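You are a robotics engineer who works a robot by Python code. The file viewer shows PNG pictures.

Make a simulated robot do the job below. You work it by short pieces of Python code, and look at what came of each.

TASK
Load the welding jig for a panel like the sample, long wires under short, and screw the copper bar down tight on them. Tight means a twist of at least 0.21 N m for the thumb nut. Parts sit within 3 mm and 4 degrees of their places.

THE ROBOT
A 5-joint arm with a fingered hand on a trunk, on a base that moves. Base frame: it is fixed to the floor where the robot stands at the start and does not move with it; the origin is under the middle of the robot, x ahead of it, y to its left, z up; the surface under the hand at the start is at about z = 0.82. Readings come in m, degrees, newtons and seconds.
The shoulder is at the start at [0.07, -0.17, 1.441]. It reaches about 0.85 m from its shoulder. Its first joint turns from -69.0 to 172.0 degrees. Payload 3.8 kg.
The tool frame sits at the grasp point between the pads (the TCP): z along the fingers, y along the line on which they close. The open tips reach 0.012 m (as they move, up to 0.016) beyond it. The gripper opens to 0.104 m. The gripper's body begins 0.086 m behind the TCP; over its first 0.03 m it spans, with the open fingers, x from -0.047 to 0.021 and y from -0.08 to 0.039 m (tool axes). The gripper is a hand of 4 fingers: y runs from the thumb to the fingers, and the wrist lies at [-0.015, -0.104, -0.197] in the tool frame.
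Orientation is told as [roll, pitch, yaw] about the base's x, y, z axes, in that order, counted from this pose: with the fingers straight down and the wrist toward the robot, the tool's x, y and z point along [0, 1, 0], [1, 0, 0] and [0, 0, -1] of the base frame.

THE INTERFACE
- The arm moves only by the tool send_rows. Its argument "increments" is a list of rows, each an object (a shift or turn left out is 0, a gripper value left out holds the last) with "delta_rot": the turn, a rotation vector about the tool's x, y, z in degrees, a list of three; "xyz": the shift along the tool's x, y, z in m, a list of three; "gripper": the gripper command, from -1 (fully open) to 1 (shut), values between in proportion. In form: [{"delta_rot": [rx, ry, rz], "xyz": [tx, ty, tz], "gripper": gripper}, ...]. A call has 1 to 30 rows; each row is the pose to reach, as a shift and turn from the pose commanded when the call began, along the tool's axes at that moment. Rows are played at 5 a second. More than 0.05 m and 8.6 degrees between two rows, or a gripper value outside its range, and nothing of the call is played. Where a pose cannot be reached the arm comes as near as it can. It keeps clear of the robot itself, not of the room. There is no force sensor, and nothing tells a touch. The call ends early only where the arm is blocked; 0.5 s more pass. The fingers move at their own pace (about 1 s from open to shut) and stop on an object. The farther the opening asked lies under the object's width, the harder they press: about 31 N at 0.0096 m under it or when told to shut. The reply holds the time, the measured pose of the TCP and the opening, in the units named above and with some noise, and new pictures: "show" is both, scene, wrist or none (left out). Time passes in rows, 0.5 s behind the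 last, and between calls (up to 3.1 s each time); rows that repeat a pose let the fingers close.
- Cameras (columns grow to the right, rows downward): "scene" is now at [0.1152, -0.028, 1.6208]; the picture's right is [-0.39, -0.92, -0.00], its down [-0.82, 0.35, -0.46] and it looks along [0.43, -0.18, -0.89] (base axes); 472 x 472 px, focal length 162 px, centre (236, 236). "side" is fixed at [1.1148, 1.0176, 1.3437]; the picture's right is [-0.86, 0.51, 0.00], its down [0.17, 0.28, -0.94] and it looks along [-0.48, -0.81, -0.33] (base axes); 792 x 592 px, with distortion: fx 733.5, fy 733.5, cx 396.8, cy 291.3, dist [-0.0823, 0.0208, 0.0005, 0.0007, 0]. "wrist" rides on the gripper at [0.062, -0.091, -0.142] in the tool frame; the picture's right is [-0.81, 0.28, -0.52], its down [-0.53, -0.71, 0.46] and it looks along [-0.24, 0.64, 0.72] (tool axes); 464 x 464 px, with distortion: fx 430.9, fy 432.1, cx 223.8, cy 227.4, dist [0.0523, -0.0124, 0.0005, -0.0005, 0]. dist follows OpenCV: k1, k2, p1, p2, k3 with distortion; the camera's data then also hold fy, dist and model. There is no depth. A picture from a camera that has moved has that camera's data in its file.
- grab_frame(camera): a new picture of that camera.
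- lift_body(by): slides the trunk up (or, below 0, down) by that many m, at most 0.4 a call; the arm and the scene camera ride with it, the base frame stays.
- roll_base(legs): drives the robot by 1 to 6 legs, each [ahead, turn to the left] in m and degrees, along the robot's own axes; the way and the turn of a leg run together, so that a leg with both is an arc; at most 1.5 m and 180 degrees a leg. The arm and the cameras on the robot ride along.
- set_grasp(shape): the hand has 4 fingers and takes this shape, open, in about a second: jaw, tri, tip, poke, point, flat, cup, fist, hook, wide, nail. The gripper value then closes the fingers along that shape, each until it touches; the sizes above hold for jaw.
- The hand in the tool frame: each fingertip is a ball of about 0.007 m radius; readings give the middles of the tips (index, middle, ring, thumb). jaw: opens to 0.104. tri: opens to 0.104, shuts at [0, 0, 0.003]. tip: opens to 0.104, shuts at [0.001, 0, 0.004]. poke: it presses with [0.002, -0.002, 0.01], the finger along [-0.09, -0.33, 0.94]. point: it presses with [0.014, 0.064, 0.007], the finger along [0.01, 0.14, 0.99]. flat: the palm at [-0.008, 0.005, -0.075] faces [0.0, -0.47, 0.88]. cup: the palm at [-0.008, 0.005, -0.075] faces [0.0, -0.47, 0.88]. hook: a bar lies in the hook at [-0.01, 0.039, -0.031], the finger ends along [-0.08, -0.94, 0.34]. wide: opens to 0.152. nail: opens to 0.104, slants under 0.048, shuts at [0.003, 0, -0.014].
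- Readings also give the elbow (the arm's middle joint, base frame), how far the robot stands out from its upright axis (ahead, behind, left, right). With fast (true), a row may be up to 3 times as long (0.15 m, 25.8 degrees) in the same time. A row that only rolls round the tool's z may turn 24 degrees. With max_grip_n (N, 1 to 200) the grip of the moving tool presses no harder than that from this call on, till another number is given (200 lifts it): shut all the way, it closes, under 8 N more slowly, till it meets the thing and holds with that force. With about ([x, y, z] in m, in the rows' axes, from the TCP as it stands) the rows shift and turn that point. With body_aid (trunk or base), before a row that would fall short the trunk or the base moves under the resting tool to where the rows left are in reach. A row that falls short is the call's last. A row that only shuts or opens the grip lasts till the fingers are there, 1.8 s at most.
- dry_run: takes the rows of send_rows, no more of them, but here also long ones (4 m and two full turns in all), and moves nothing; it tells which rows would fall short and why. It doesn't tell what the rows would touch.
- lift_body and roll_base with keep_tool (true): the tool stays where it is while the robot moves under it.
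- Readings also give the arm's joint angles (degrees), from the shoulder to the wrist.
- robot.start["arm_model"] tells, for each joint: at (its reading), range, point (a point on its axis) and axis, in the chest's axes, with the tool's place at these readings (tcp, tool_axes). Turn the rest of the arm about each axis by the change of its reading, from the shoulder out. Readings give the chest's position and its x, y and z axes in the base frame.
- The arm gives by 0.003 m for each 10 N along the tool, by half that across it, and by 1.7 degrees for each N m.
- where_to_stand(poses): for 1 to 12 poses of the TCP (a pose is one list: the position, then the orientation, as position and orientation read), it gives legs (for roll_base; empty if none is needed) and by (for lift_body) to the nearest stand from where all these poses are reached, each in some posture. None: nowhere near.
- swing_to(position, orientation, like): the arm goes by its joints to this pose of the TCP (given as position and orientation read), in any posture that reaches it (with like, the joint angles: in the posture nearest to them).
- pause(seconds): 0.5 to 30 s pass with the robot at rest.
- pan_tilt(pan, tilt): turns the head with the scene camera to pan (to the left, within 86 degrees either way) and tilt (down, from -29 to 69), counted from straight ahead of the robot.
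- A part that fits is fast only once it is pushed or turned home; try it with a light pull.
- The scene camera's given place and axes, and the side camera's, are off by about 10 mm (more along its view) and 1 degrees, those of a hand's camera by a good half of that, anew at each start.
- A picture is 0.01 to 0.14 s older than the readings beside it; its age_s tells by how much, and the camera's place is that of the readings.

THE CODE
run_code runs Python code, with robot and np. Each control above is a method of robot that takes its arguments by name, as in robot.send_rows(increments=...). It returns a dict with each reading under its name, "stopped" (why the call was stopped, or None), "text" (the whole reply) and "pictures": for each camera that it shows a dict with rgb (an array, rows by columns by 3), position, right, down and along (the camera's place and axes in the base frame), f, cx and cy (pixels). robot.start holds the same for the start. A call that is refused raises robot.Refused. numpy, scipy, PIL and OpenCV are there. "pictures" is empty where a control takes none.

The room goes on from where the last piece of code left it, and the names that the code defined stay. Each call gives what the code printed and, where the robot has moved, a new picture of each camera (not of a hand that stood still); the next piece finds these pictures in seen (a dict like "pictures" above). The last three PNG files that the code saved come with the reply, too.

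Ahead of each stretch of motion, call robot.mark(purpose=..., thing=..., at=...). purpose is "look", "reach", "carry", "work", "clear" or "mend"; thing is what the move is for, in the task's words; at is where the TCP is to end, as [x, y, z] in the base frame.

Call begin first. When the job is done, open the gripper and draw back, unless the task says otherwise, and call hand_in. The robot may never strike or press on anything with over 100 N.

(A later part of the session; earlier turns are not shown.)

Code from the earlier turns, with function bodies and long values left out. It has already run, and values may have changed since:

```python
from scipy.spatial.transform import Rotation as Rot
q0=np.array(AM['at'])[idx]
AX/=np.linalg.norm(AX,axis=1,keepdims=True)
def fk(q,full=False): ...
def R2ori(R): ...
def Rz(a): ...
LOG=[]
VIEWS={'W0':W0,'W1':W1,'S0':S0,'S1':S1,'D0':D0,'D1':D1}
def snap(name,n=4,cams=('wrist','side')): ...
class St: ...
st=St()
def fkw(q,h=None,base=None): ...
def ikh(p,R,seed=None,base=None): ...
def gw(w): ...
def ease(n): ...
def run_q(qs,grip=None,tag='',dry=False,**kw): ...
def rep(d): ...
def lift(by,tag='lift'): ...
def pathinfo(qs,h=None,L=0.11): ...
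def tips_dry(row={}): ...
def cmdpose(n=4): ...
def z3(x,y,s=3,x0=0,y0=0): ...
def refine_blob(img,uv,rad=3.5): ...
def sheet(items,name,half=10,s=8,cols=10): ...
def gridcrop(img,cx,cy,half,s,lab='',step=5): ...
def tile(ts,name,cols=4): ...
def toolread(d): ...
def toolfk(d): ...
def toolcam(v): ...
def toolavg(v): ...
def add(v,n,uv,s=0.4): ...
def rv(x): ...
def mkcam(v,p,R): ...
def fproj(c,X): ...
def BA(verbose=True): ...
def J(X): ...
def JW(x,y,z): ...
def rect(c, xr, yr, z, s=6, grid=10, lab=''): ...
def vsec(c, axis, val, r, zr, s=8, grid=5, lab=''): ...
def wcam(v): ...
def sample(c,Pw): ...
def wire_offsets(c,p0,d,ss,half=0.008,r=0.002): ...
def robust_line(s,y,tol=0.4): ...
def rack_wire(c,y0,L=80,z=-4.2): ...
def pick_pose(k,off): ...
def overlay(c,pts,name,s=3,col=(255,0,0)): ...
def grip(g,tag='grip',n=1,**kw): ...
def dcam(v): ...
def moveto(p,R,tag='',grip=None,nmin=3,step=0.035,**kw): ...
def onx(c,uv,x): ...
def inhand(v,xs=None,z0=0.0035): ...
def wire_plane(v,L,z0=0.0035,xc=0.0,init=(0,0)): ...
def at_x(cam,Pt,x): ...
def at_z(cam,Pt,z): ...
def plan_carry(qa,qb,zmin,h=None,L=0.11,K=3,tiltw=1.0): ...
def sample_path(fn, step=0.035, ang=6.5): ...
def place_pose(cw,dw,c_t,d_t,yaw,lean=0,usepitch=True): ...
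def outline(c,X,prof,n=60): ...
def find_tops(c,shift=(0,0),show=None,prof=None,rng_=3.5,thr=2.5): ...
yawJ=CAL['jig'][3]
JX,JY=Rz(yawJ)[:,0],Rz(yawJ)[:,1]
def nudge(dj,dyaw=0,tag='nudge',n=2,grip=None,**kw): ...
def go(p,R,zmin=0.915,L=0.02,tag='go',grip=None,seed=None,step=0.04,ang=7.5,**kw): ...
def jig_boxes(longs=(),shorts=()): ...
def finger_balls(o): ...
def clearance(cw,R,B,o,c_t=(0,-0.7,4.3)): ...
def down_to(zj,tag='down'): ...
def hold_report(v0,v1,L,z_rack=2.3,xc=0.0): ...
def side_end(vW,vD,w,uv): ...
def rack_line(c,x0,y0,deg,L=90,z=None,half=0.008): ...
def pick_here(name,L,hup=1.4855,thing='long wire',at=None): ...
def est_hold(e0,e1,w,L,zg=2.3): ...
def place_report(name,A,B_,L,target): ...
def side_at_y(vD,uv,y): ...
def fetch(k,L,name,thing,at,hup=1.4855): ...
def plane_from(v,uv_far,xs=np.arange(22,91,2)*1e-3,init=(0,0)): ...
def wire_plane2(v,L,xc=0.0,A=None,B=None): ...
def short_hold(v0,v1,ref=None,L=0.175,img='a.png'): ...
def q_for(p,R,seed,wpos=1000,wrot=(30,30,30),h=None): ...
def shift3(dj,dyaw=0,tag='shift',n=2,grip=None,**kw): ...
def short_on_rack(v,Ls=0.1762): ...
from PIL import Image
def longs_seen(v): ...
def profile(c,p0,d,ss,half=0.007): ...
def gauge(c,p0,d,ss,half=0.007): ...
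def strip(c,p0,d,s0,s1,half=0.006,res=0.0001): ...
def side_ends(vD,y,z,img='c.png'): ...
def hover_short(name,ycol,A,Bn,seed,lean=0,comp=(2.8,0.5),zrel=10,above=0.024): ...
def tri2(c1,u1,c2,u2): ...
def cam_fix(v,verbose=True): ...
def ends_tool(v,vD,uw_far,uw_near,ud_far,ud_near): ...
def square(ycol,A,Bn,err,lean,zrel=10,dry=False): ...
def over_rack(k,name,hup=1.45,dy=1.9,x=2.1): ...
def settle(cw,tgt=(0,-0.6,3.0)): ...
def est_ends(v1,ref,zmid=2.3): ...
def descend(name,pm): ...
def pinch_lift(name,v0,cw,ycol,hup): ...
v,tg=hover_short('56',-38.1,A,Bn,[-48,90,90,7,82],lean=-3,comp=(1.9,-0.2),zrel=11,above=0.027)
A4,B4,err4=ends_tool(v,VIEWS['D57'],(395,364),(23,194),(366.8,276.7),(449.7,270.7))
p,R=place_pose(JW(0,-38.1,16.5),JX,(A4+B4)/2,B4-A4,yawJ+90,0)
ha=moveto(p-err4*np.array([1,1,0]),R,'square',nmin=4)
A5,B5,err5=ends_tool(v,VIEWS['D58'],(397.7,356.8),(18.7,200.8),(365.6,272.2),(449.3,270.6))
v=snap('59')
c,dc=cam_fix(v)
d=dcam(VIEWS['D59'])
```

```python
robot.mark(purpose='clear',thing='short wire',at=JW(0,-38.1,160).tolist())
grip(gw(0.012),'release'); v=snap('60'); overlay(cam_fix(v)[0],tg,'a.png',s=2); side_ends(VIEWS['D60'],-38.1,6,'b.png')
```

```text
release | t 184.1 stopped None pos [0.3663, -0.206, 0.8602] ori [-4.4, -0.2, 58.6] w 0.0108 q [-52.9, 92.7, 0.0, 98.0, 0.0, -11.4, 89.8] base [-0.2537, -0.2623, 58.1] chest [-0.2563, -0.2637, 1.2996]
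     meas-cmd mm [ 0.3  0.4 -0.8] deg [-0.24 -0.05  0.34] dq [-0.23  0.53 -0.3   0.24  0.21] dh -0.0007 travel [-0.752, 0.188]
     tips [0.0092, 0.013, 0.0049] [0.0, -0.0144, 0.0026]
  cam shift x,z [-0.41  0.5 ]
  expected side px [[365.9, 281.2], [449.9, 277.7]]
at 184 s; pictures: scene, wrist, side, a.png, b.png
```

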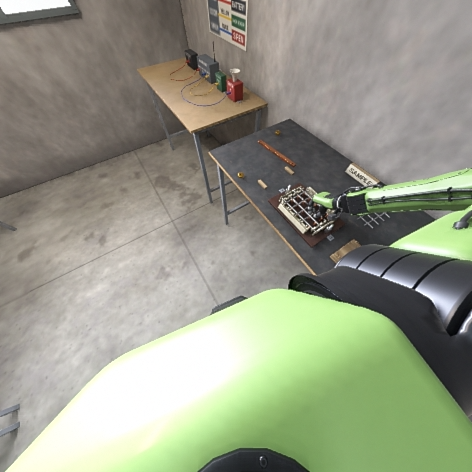

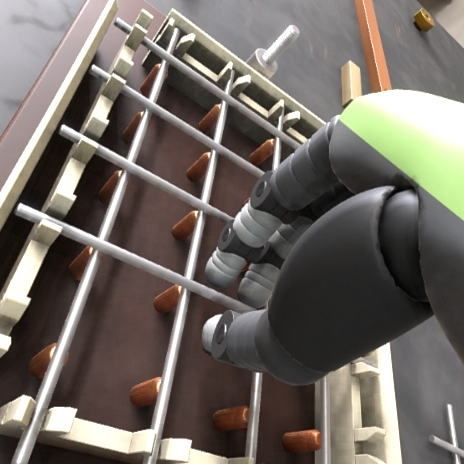

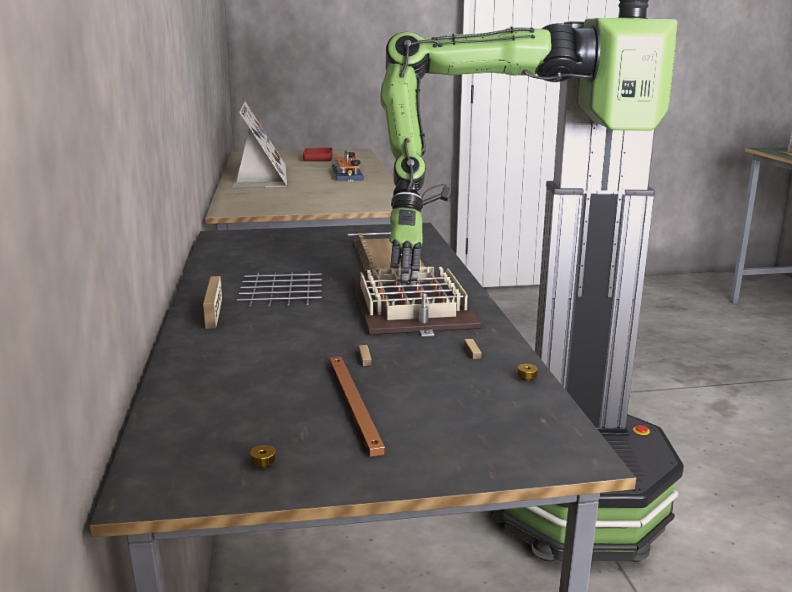

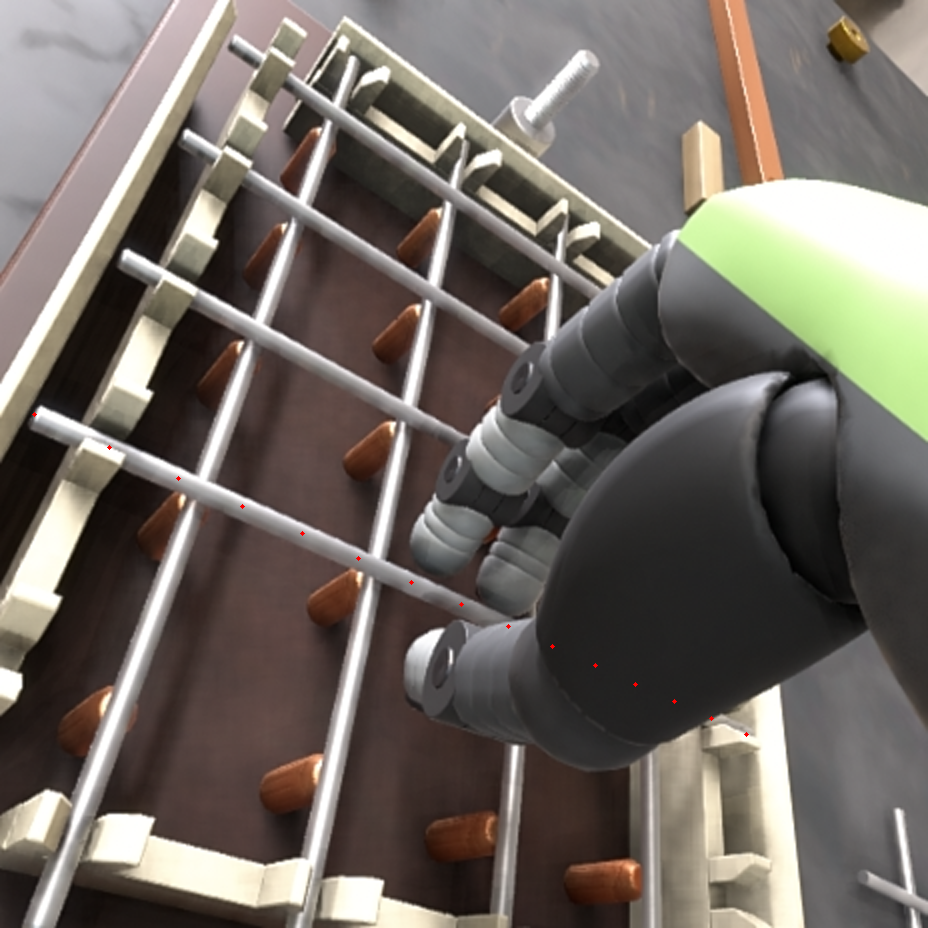

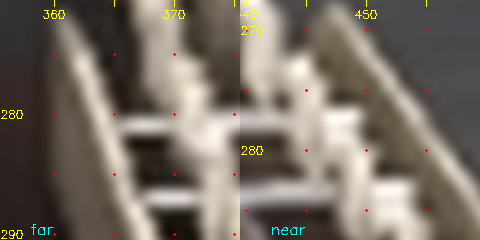

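```python
vh,pm,rw=over_rack(9,'61',hup=1.446,dy=0.9,x=0.3)
if abs(rw[0]-pm[1]+1.4)<2.0 and abs(pm[0]-0.6)<2.5: v0,cw=descend('61',pm)
```

```text
rise | t 186.1 stopped None pos [0.3658, -0.2073, 1.0059] ori [-4.4, -0.2, 58.6] w 0.0109 q [-52.9, 92.6, 0.0, 98.0, 0.0, -11.4, 89.8] base [-0.2537, -0.2623, 58.1] chest [-0.2552, -0.2642, 1.4452]
     meas-cmd mm [-0.2 -0.9 -0.7] deg [-0.24 -0.05  0.34] dq [-0.23  0.43 -0.3   0.24  0.21] dh -0.0008 travel [-0.897, 0.043]
rows 16 min z 0.8863 end [ 0.4205 -0.4677  0.8863] h 1.4091 q [-59.  50.  44.  54.  42.]
over9 | t 189.7 stopped None pos [0.2162, -0.5901, 0.8857] ori [0.2, 0.2, 68.5] w 0.0133 q [-58.8, 50.9, 0.0, 44.1, 0.0, 54.1, 42.4] base [-0.2537, -0.2623, 58.1] chest [-0.2553, -0.2641, 1.4431]
     meas-cmd mm [ 1.5  1.  -0.6] deg [-0.11  0.26  0.17] dq [-0.28  0.58  0.28 -0.    0.46] dh -0.0029 travel [-0.897, 0.043]
  tcp [   1.1586 -451.9198   34.3896] tracked [[   0.3   -453.      34.754]] wire [-453.54    0.26   25.  ] wire-tcp -1.62
down | t 190.8 stopped None pos [0.2165, -0.5911, 0.8505] ori [0.1, 0.2, 68.5] w 0.0133 q [-58.8, 50.8, 0.0, 44.1, 0.0, 54.0, 42.3] base [-0.2537, -0.2623, 58.1] chest [-0.2557, -0.2637, 1.4081]
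     meas-cmd mm [1.8 0.  1. ] deg [-0.15  0.17  0.17] dq [-0.28  0.48  0.28 -0.1   0.36] dh -0.0012 travel [-0.861, 0.079]
[[   0.8678 -452.4008   -1.3466]] {'off': np.float64(0.96), 'deg': np.float64(0.24), 'n': 24, 'rng': (np.float64(-89.0), np.float64(86.0)), 'w': np.float64(0.0035)}
  wire in tool [-88.1792  -0.7188   3.5291] [88.0192 -1.4191  3.7851] [-0.08   -1.069   3.6571] (22, 11) 5.6 8.5
at 191 s; pictures: scene, wrist, side, a.png
```

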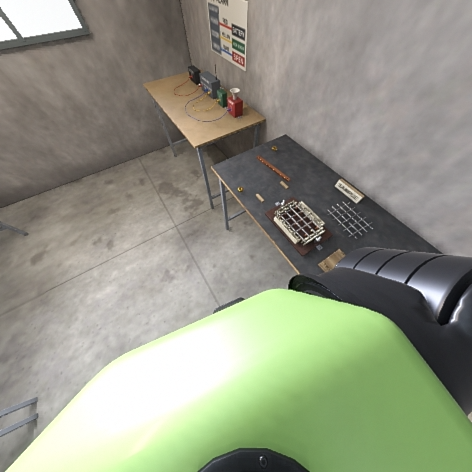

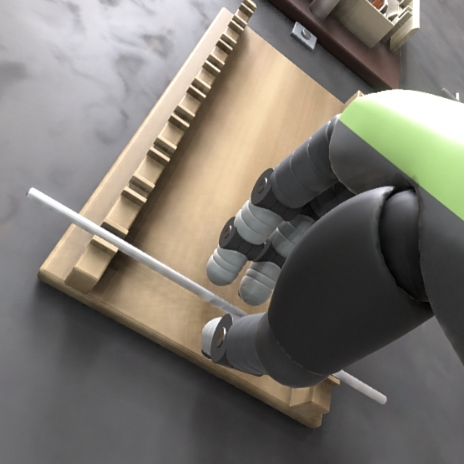

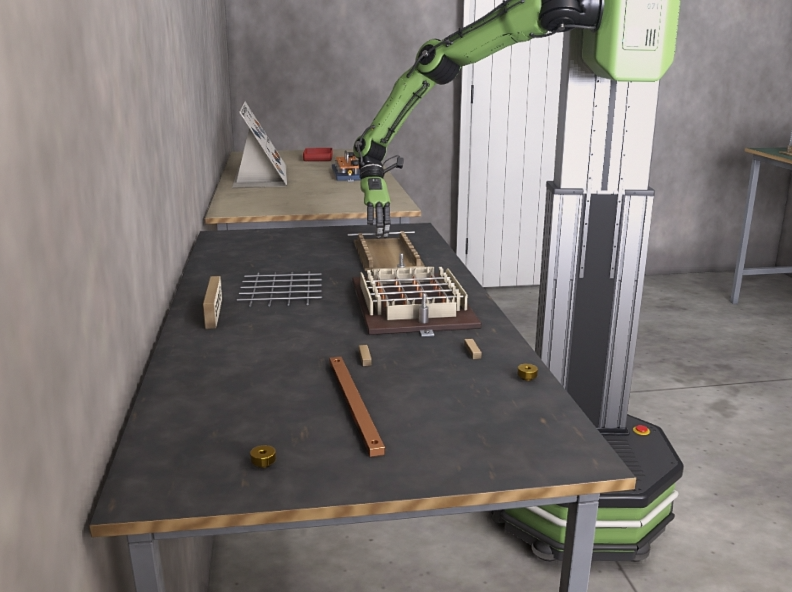

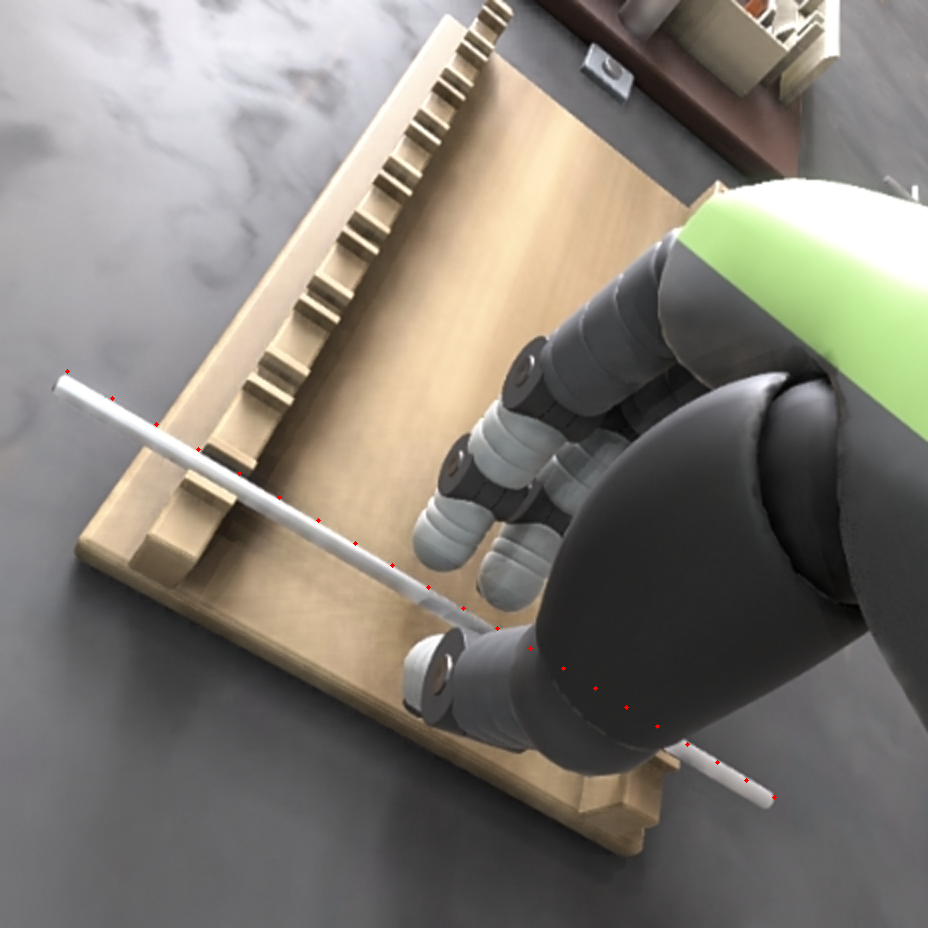

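```python
v1,ref,A,Bn=pinch_lift('61',v0,np.array([0,-0.6,3.0]),-76.2,1.455)
```

```text
pinch | t 191.9 stopped None pos [0.2167, -0.5914, 0.8503] ori [0.1, 0.3, 68.5] w 0.0 q [-58.8, 50.8, 0.0, 44.1, 0.0, 53.9, 42.3] base [-0.2537, -0.2623, 58.1] chest [-0.2554, -0.2641, 1.4082]
     meas-cmd mm [ 2.  -0.3  0.8] deg [-0.24  0.2   0.17] dq [-0.28  0.48  0.28 -0.2   0.36] dh -0.0011 travel [-0.861, 0.079]
     tips [0.0104, 0.0056, 0.0048] [-0.0003, -0.0081, 0.0043]
lift | t 193.1 stopped None pos [0.2169, -0.5904, 0.8956] ori [0.2, 0.2, 68.6] w 0.0 q [-58.9, 50.9, 0.0, 44.2, 0.0, 54.0, 42.4] base [-0.2537, -0.2623, 58.1] chest [-0.2558, -0.2634, 1.4532]
     meas-cmd mm [2.2 0.7 0.3] deg [-0.11  0.26  0.27] dq [-0.38  0.58  0.38 -0.1   0.46] dh -0.0018 travel [-0.906, 0.034]
[[0.0086, 0.0056, 0.0051], [-0.0077, 0.0069, 0.004], [-0.0256, -0.0046, -0.0643], [-0.0003, -0.008, 0.0029]]
{'off': np.float64(0.41), 'deg': np.float64(2.79), 'n': 26, 'rng': (np.float64(-86.0), np.float64(89.0)), 'w': np.float64(0.0035)}
  in hand [-87.48     4.3702   3.2782] [87.32   -7.5686  0.1085] (24, 11) 4.4 8.2 mid [-0.08   -1.5992  1.6933]
  est [-87.48     4.3702   3.2782] [87.152  -6.8062  1.3392]
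at 193 s; pictures: scene, wrist, side, c.png, a.png
```

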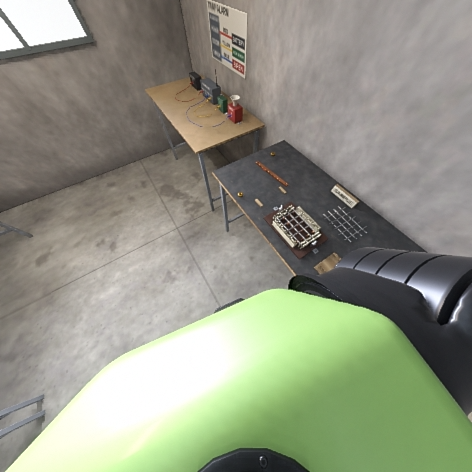

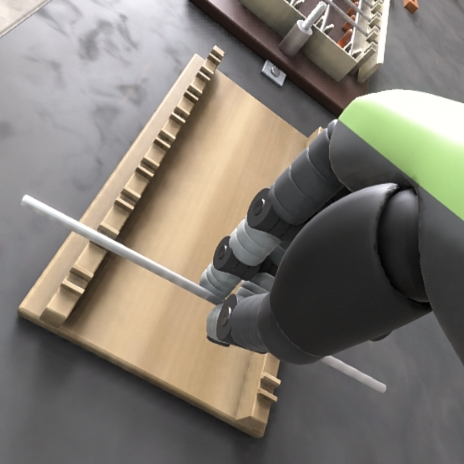

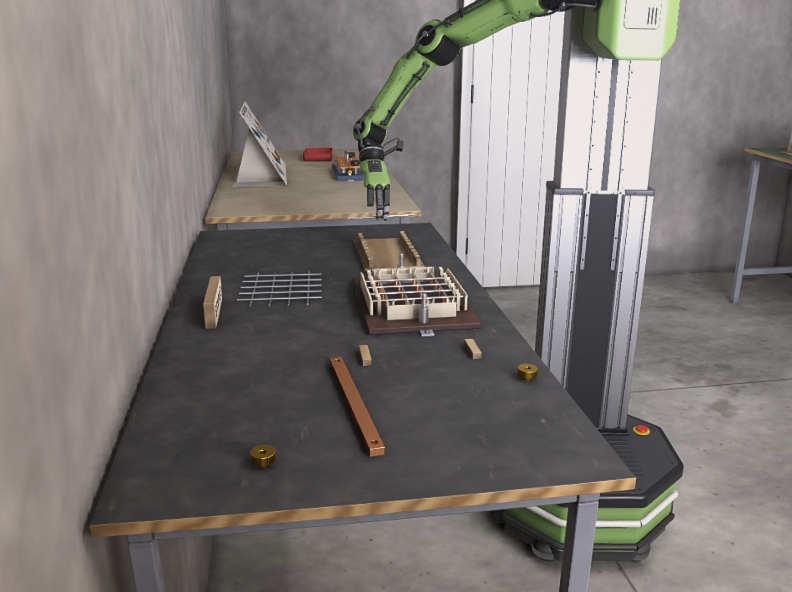

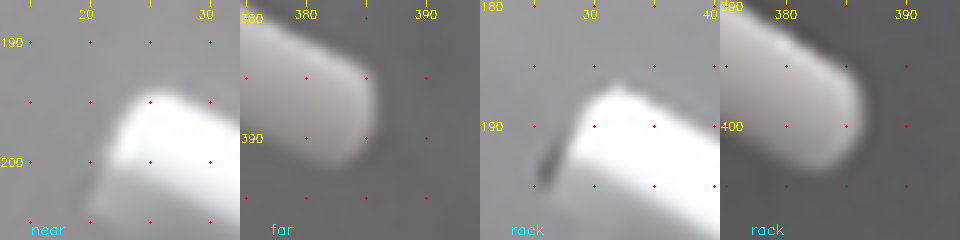

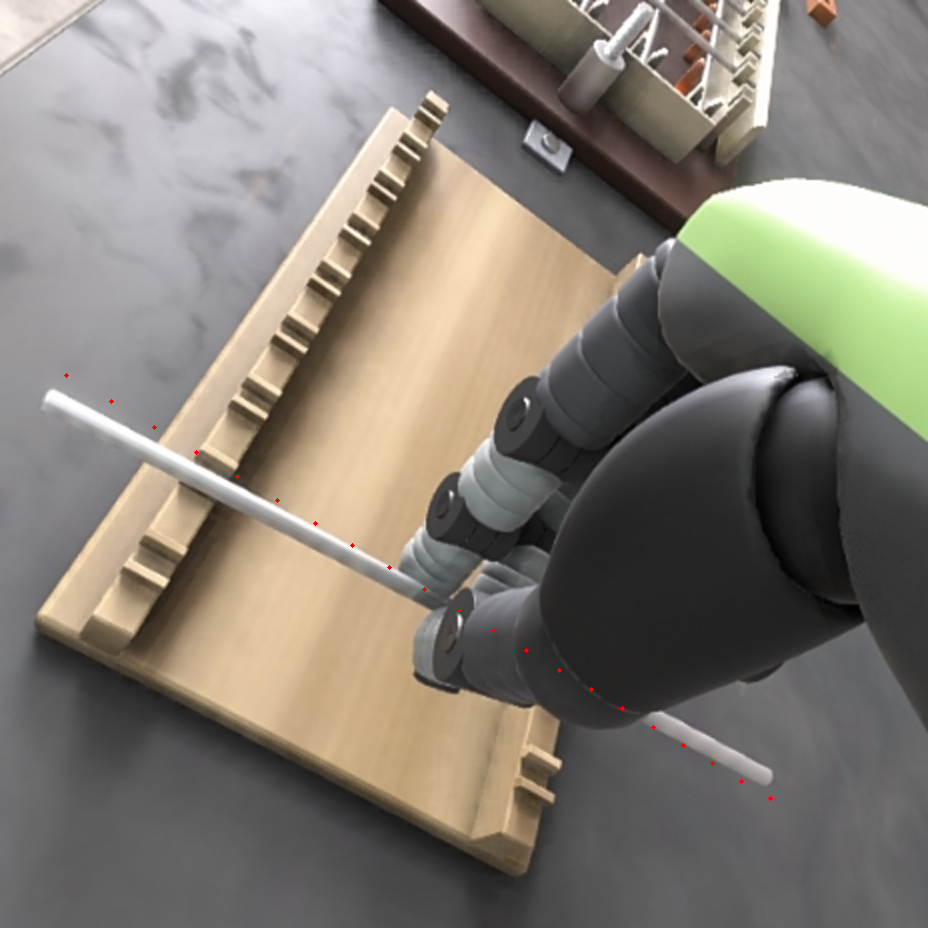

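```python
Bx=jig_boxes((-57.15,-19.05,19.05,57.15),(76.2,38.1,0,-38.1))
for lean in(-6,-3,0,5,10):
    p,R=place_pose(JW(0,-76.2,11.5),JX,(A+Bn)/2,Bn-A,yawJ+90,lean); q,h=ikh(p,R,np.array([-52,88,90,5,80.])); print(lean,q.round(),round(h,3),[[round(float(clearance((0,-76.2,z),R,Bx,o,(A+Bn)*500)),1) for o in(0,4.5)] for z in(10,11.5,13)])
```

```text
-6 [-48.  78.  90.   5.  72.] 1.337 [[2.7, 2.7], [3.6, 3.2], [4.6, 3.7]]
-3 [-51.  82.  91.   3.  77.] 1.332 [[2.5, 2.4], [3.3, 3.3], [4.3, 3.9]]
0 [-53.  86.  92.   1.  81.] 1.328 [[2.3, 2.0], [3.1, 2.9], [4.0, 3.8]]
5 [-58.  94.  93.   0.  88.] 1.325 [[2.0, 1.6], [2.7, 2.2], [3.6, 3.1]]
10 [-63. 101.  92.  -0.  94.] 1.325 [[1.7, 1.2], [2.4, 1.7], [3.2, 2.5]]
at 193 s; pictures: none, as the robot has not moved
```

```python
v,tg=hover_short('62',-76.2,A,Bn,[-51,82,91,3,77],lean=-3,comp=(0.5,-0.2),zrel=11.5,above=0.027)
w=wire_plane2(v,0.175); uf=fproj(w['cam'],w['far'])[0]; un=fproj(w['cam'],w['near'])[0]; print(uf,un)
tile([gridcrop(v['rgb'],*u,10,12,k) for u,k in((uf,'far'),((23,198),'near'))],'c.png',2)
```

```text
rows 14 min z 0.9031 end [ 0.4171 -0.09    0.9885] h 1.332 q [-51.  82.  91.   3.  77.]
carry | t 196.4 stopped None pos [0.3521, -0.2391, 0.989] ori [-0.3, -2.9, 64.8] w 0.0 q [-50.8, 82.1, 0.0, 91.0, 0.0, 3.1, 76.8] base [-0.2537, -0.2623, 58.1] chest [-0.2552, -0.2637, 1.4541]
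     meas-cmd mm [-0.9  0.5  0.5] deg [-0.04  0.18 -0.06] dq [-0.09  0.2  -0.03  0.16  0.29] dh -0.0009 travel [-0.906, 0.034]
lower | t 198.0 stopped None pos [0.3525, -0.2378, 0.8912] ori [-0.3, -2.9, 64.9] w 0.0 q [-50.8, 82.3, 0.0, 90.9, 0.0, 3.3, 76.9] base [-0.2537, -0.2623, 58.1] chest [-0.2555, -0.2645, 1.3565]
     meas-cmd mm [-0.5  1.8 -1.2] deg [-0.04  0.18  0.04] dq [-0.09  0.4  -0.13  0.36  0.39] dh -0.0025 travel [-0.81, 0.13]
  tcp [[ -0.9695 -74.6999  39.4894]] tracked [[  0.3885 -75.2956  40.8682]] ends [[ 86.6377 -75.5665  36.8769]] [[-88.361  -76.0495  37.3686]]
   {'off': np.float64(0.53), 'deg': np.float64(1.7), 'n': 24, 'rng': (np.float64(-83.0), np.float64(83.0)), 'w': np.float64(0.004200000000000001)} [(-57.15, -0.25, 39, [-1.0, -0.0, -0.07]), (-19.05, 0.1, 29, [-0.96, -0.0, -0.28]), (19.05, -0.7, 13, [-0.89, -0.0, -0.46]), (57.15, -0.75, 7, [-0.81, -0.0, -0.59])]
  expected side px [[363.7, 261.9], [446.4, 258.7]]
[378.7476 390.3742] [ 24.2885 192.4811]
at 198 s; pictures: scene, wrist, side, a.png, b.png, c.png
```

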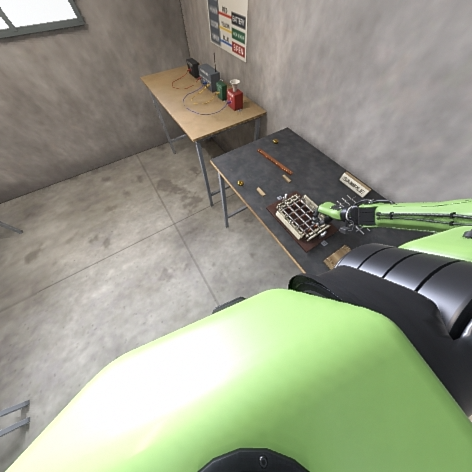

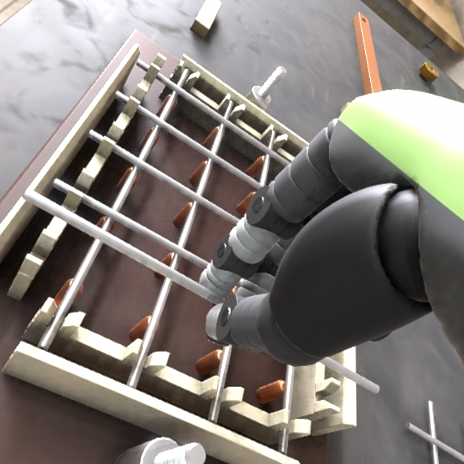

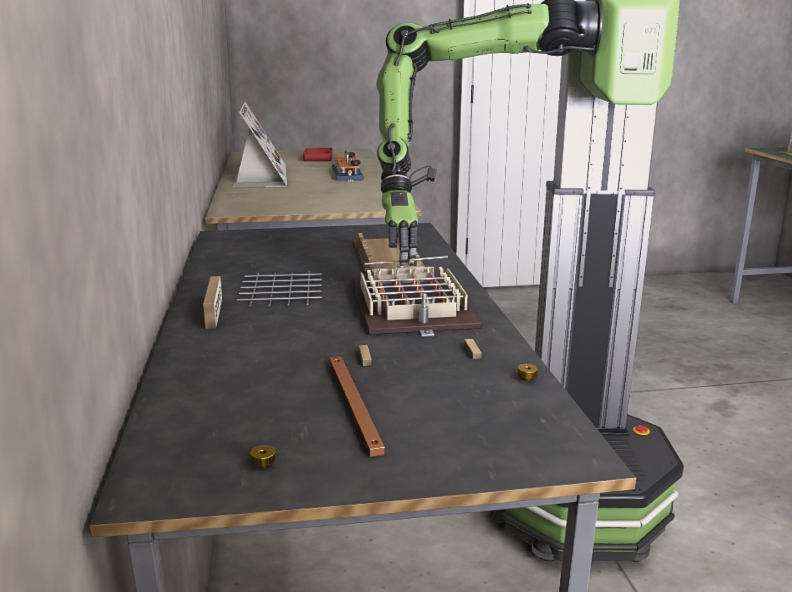

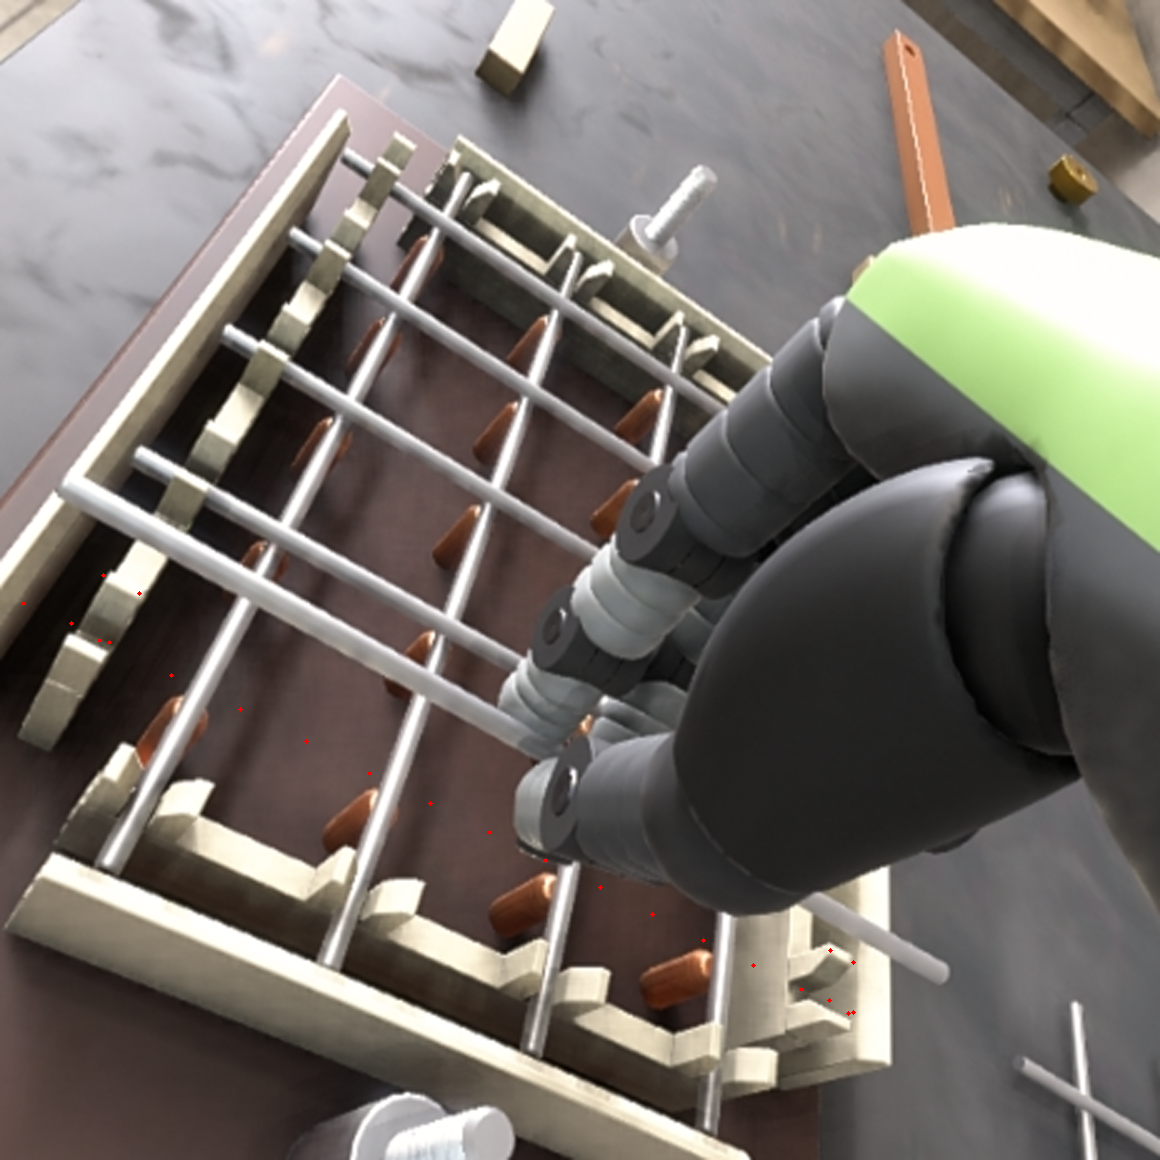

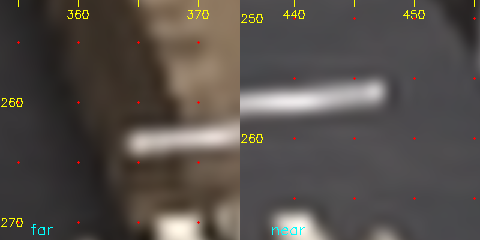

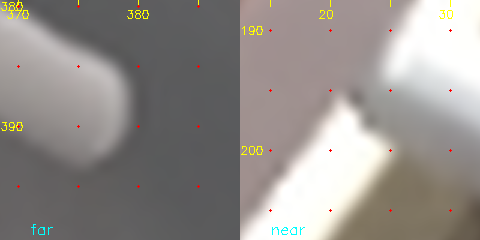

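```python
A3,B3,err=ends_tool(v,VIEWS['D62'],(378.5,390.0),(24.5,193.0),(364.2,263.4),(447.5,256.1)); print(Rz(yawJ).T@err*1e3,np.linalg.norm(A3-B3))
c,_=cam_fix(v)
for y in(76.2,38.1,0,-38.1):
    o=[k for k in wire_offsets(c,JW(0,y,6),JX,np.arange(-66,0,3)*1e-3,half=0.005) if k[2]>1.5]; print(y,np.median([k[1]*1e3 for k in o]))
square(-76.2,A3,B3,err,-3,zrel=12,dry=True)
```

```text
cam shift x,z [-0.1  -0.84]
  end [[ 86.4077 -75.1317  32.429 ]] [0.21, 0.21] [-87.3087   4.6132   6.8981]
  end [[-89.2525 -77.0401  40.8126]] [0.72, 0.72] [87.856  -7.6246 -2.9996]
[-1.4615  0.5958 -2.223 ] 0.17587046540553264
  cam shift x,z [-0.1  -0.84]
76.2 -1.2499999999999956
38.1 -1.1499999999999952
0 -1.0499999999999947
-38.1 -1.5749999999999962
  q [-50.1  80.8  92.5  -0.8  74.1] above 0.0219
at 198 s; pictures: none, as the robot has not moved
```

```python
square(-76.2,A3,B3,err+JY*0.001,-3,zrel=12)
v=snap('63'); c,dc=cam_fix(v); overlay(c,tg,'a.png',s=2); side_ends(VIEWS['D63'],-76.2,12,'b.png'); print(inhand(v))
```

```text
q [-50.1  80.6  92.4  -0.7  73.9] above 0.0211
square | t 198.9 stopped None pos [0.3543, -0.2403, 0.8886] ori [-2.9, -3.1, 64.7] w 0.0 q [-50.1, 80.8, 0.0, 92.3, 0.0, -0.5, 74.2] base [-0.2537, -0.2623, 58.1] chest [-0.2555, -0.2641, 1.3578]
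     meas-cmd mm [ 0.4  0.9 -0.3] deg [0.05 0.11 0.17] dq [ 0.01  0.22 -0.09  0.18  0.27] dh -0.0012 travel [-0.81, 0.13]
lower | t 199.8 stopped None pos [0.3533, -0.2398, 0.8682] ori [-2.9, -3.1, 64.7] w 0.0 q [-50.2, 80.9, 0.0, 92.3, 0.0, -0.4, 74.3] base [-0.2537, -0.2623, 58.1] chest [-0.2555, -0.2641, 1.3374]
     meas-cmd mm [-0.6  1.4  0.4] deg [0.05 0.11 0.17] dq [-0.09  0.32 -0.09  0.28  0.37] dh -0.0005 travel [-0.789, 0.151]
  cam shift x,z [-0.74 -0.19]
  expected side px [[363.8, 272.7], [446.0, 269.4]]
{'off': np.float64(0.52), 'deg': np.float64(1.55), 'n': 25, 'rng': (np.float64(-71.00000000000001), np.float64(89.0)), 'w': np.float64(0.004200000000000001)}
at 200 s; pictures: scene, wrist, side, a.png, b.png
```

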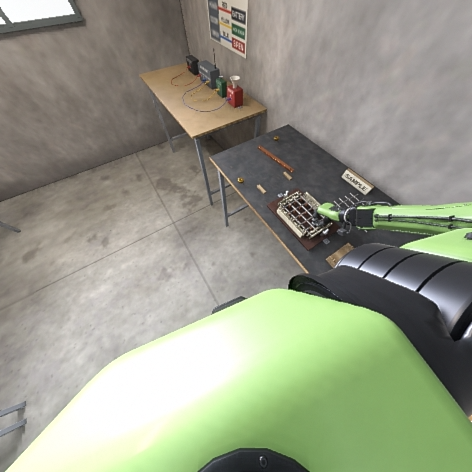

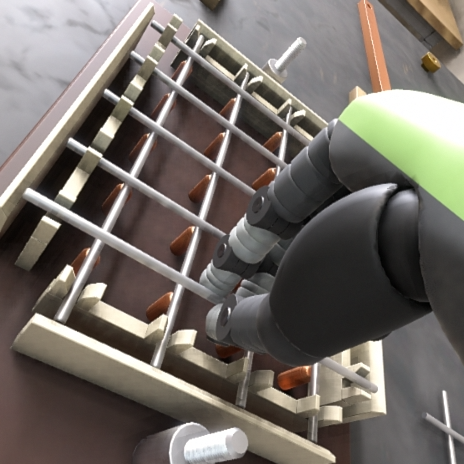

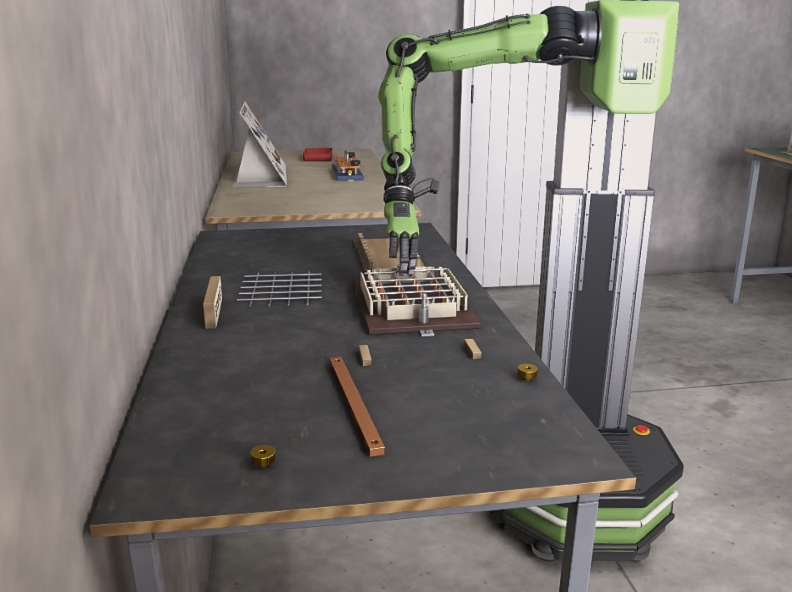

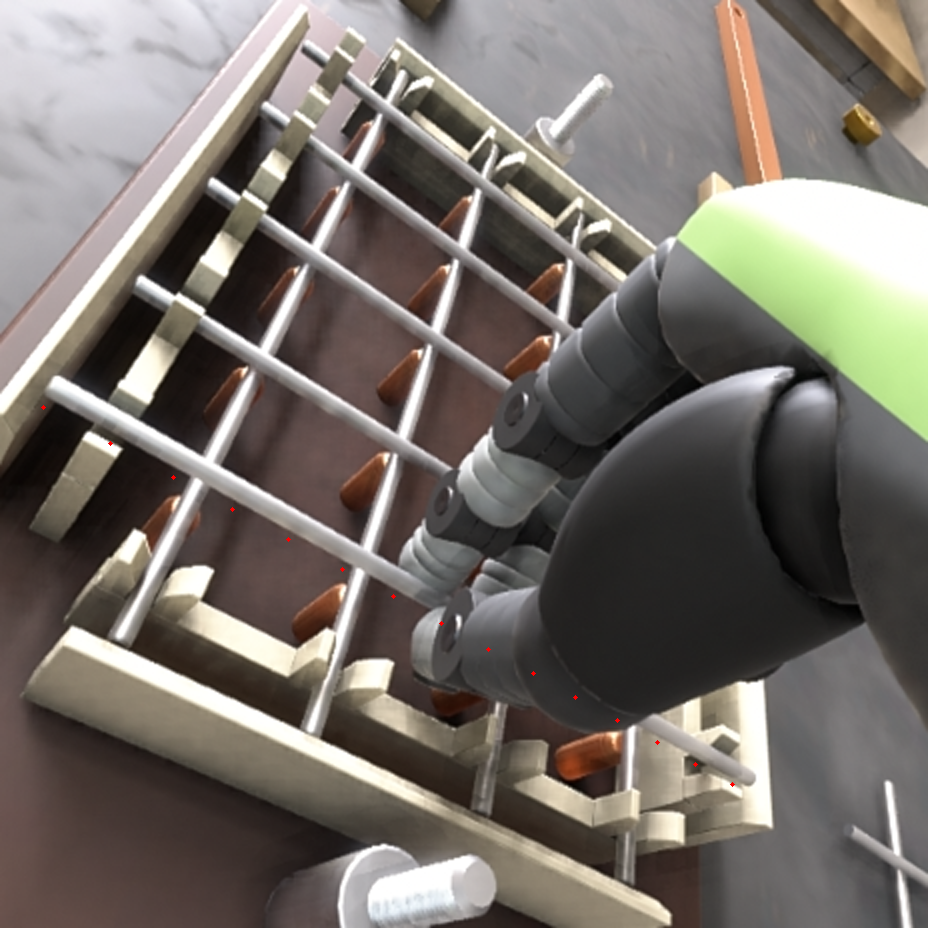

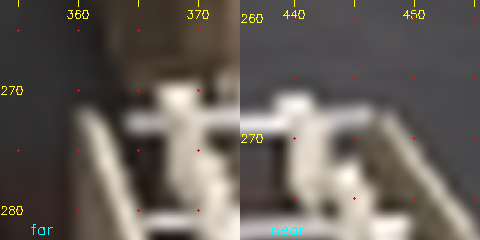

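```python
robot.mark(purpose='clear',thing='short wire',at=JW(0,-76.2,120).tolist())
grip(gw(0.0095),'release'); v=snap('64'); overlay(cam_fix(v)[0],tg,'a.png',s=2); side_ends(VIEWS['D64'],-76.2,6,'b.png')
Image.fromarray(v['rgb'][400:464,140:270]).resize((1170,576),Image.LANCZOS).save('c.png')
```

```text
release | t 201.2 stopped None pos [0.3536, -0.2402, 0.8678] ori [-2.9, -3.1, 64.7] w 0.0103 q [-50.2, 80.9, 0.0, 92.3, 0.0, -0.4, 74.3] base [-0.2537, -0.2623, 58.1] chest [-0.255, -0.2643, 1.3374]
     meas-cmd mm [-0.3  1.   0. ] deg [0.05 0.11 0.17] dq [-0.09  0.32 -0.09  0.28  0.37] dh -0.0005 travel [-0.789, 0.151]
     tips [0.0091, 0.0123, 0.0037] [-0.0002, -0.0128, 0.0029]
  cam shift x,z [-0.4  -0.99]
  expected side px [[363.8, 275.5], [446.0, 272.1]]
at 201 s; pictures: scene, wrist, side, a.png, b.png, c.png
```

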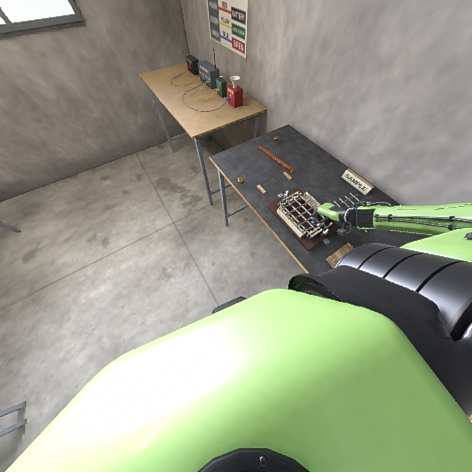

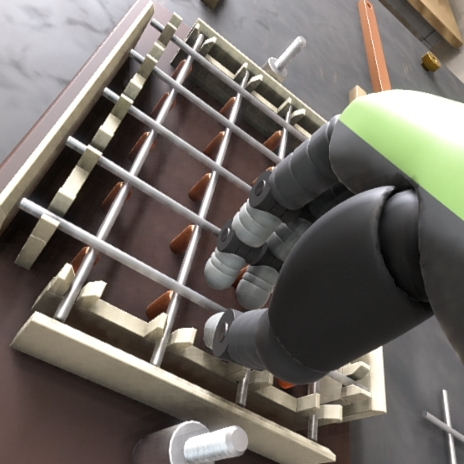

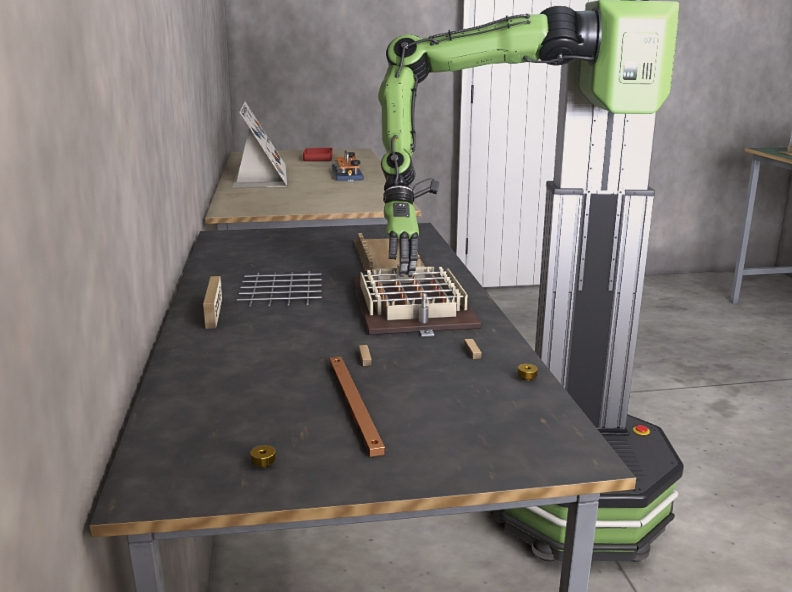

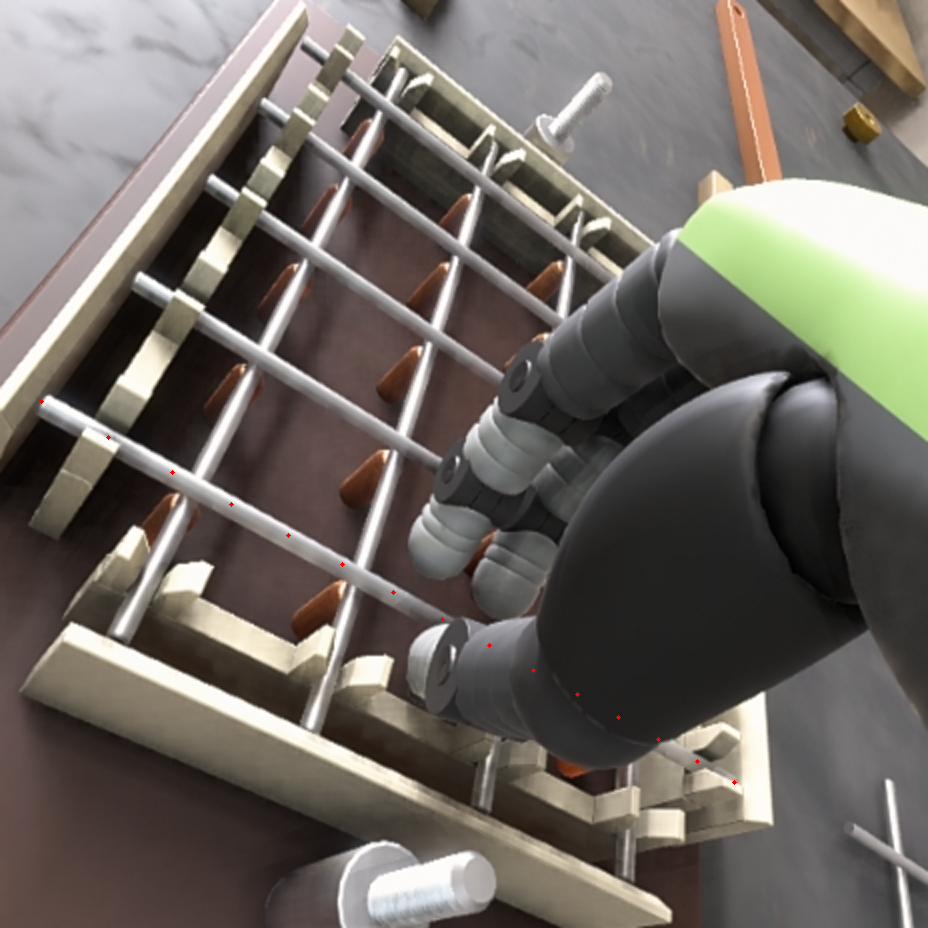

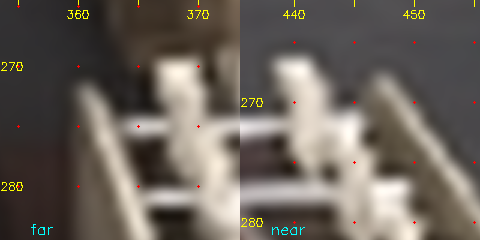

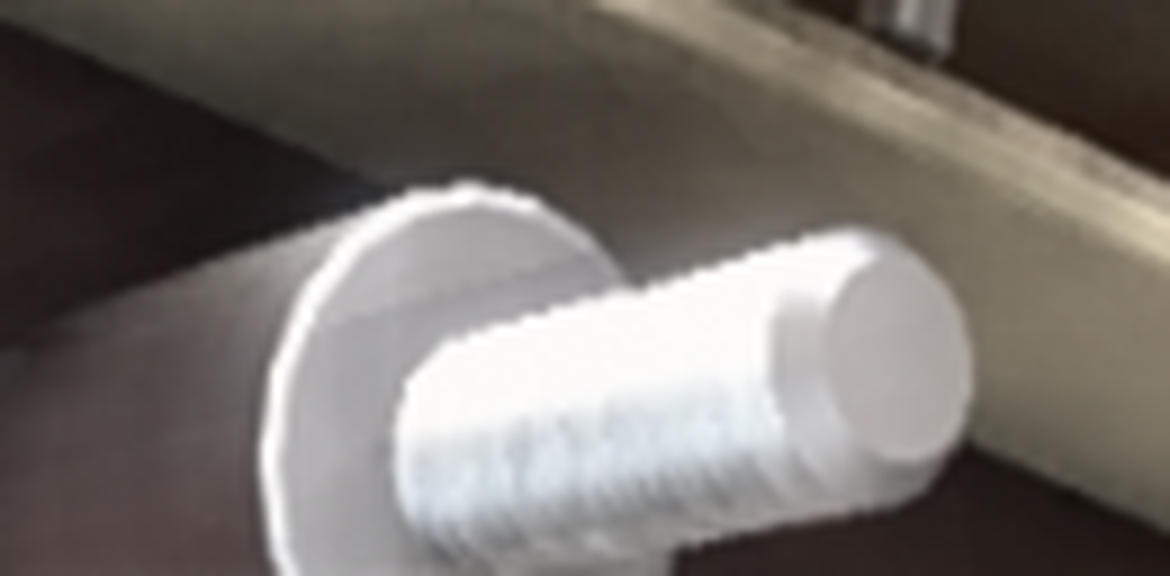

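```python
am=robot.start['arm_model']; print(am)
q=st.q.copy(); p0,R0=fk(q)
for j in(3,4):
    q2=q.copy(); q2[j]+=1; p1,R1=fk(q2); rv=Rot.from_matrix(R0.T@R1).as_rotvec(); ax=rv/np.linalg.norm(rv); dp=R0.T@(p1-p0)/np.linalg.norm(rv)
    print(j,'axis in tool',ax,'nearest point',np.cross(ax,dp))
print(LOG[-1])
```

```text
{'at': [-53.0, 86.6, 0.0, 97.34, 0.0, -7.35, 86.6], 'range': [[-66.0, 170.0], [-23.0, 147.0], [0.0, 0.0], [2.0, 144.0], [0.0, 0.0], [-115.0, 115.0], [-172.0, 172.0]], 'point': [[0.07, -0.1, 0.0001], [0.07, -0.1692, 0.0001], [0.0651, -0.2708, -0.0035], [0.0717, -0.5081, -0.0356], [0.1273, -0.5259, -0.1111], [0.2435, -0.5013, -0.2629], [0.2766, -0.5014, -0.3068]], 'axis': [[0.0, -1.0, 0.0003], [-0.6019, 0.0002, 0.7986], [0.0, 0.0, 0.0], [0.7972, -0.0592, 0.6008], [0.0, 0.0, 0.0], [0.7972, -0.0592, 0.6008], [0.6019, -0.0003, -0.7986]], 'slides': [False, False, False, False, False, False, False], 'tcp': [0.348, -0.4864, -0.4601], 'tool_axes': [[0.0, 1.0, -0.0004], [1.0, 0.0, 0.0001], [0.0001, -0.0004, -1.0]]}
3 axis in tool [-0.4517 -0.2576 -0.8542] nearest point [ 0.0062 -0.0251  0.0043]
4 axis in tool [-0.4867 -0.3328 -0.8077] nearest point [ 0.0019 -0.0049  0.0008]
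{'stopped': None, 'time': 201.2, 'position': [0.3536, -0.2402, 0.8678], 'orientation': [-2.9, -3.1, 64.7], 'gripper_width': 0.0103, 'shape': 'tri', 'fingertips': [[0.0091, 0.0123, 0.0037], [-0.0078, 0.0116, 0.0039], [-0.0249, -0.0064, -0.0566], [-0.0002, -0.0128, 0.0029]], 'joint angles': [-50.2, 80.9, 0.0, 92.3, 0.0, -0.4, 74.3], 'elbow': [0.1979, -0.4879, 1.2749], "joints allow a turn about the tool's z of": [0.0, 0.0], 'trunk travel left (down, up)': [-0.789, 0.151], 'robot x, y, heading': [-0.2537, -0.2623, 58.1], 'stands out': [0.393, 0.272, 0.309, 0.585], 'chest position': [-0.255, -0.2643, 1.3374], 'chest axes': [[0.527, 0.8498, 0.0], [-0.8498, 0.527, 0.0003], [0.0003, -0.0002, 1.0]], 'head pan, tilt': [-22.9, 62.5], 'tag': 'release', 'cmd': (array([-50.1126,  80.5817,  92.3876,  -0.6764,  73.9323]), np.float64(1.337880864798191), array([-0.2542, -0.2646, 58.2   ]))}
at 201 s; pictures: none, as the robot has not moved
```

```python
def _chain(q):
    R=np.eye(3)
    for i in range(5): R=R@Rot.from_rotvec(AX[i]*np.radians(q[i]-q0[i])).as_matrix()
    return R
R0=_chain(st.q).T@R0; print(R0.round(4))
print(fkw(st.q)[0],R2ori(fkw(st.q)[1]),LOG[-1]['position'],LOG[-1]['orientation'])
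def axes_in_tool(q):
    pa,Ra,js=fk(q,True)
    for j,(pt_,a_) in enumerate(js):
        a=Ra.T@a_; o=Ra.T@(pt_-pa); o=o-a*(o@a); print(j,'axis',a.round(3),'nearest point mm',(o*1e3).round(1))
axes_in_tool(st.q)
import types
gl=set()
for n_,f_ in list(globals().items()):
    if isinstance(f_,types.FunctionType) and f_.__globals__ is globals():
        def names(co):
            s=set(co.co_names)
            for k in co.co_consts:
                if isinstance(k,types.CodeType): s|=names(k)
            return s
        gl|={x for x in names(f_.__code__) if x in globals() and not callable(globals()[x]) and not isinstance(globals()[x],types.ModuleType)}
print(sorted(gl))
```

```text
[[-0.      1.      0.0001]
 [ 1.     -0.     -0.0004]
 [-0.0004  0.0001 -1.    ]]
[ 0.3539 -0.2412  0.8678] [-3.0173 -3.1051 64.5378] [0.3536, -0.2402, 0.8678] [-2.9, -3.1, 64.7]
0 axis [-0.993 -0.11   0.046] nearest point mm [   4.5 -242.8 -485.1]
1 axis [ 0.029 -0.595 -0.803] nearest point mm [321.8 111.9 -71.4]
2 axis [-0.277  0.767 -0.578] nearest point mm [  20.8 -298.6 -406.3]
3 axis [-0.277  0.767 -0.578] nearest point mm [  -4.5 -133.6 -175.2]
4 axis [0.    0.602 0.799] nearest point mm [-15.1  28.1 -21.2]
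['A7_t', 'AX', 'CAL', 'D0', 'E0', 'EPROF', 'F0', 'JX', 'JY', 'LF', 'LOG', 'MC_R', 'MC_p', 'OBS', 'PT', 'QR', 'QRACK', 'R0', 'RB', 'Rz0', 'SH', 'TCP0', 'TIPD', 'TIPW', 'TIPZ', 'U', 'V', 'VIEWS', 'W0', 'WR_t', 'XR', 'YR', 'ZG', 'ZR', 'h', 'idx', 'js0', 'q', 'q0', 'rng', 'robot', 'rv', 'st', 'x', 'xs', 'yawJ', 'ys']
at 201 s; pictures: none, as the robot has not moved
```

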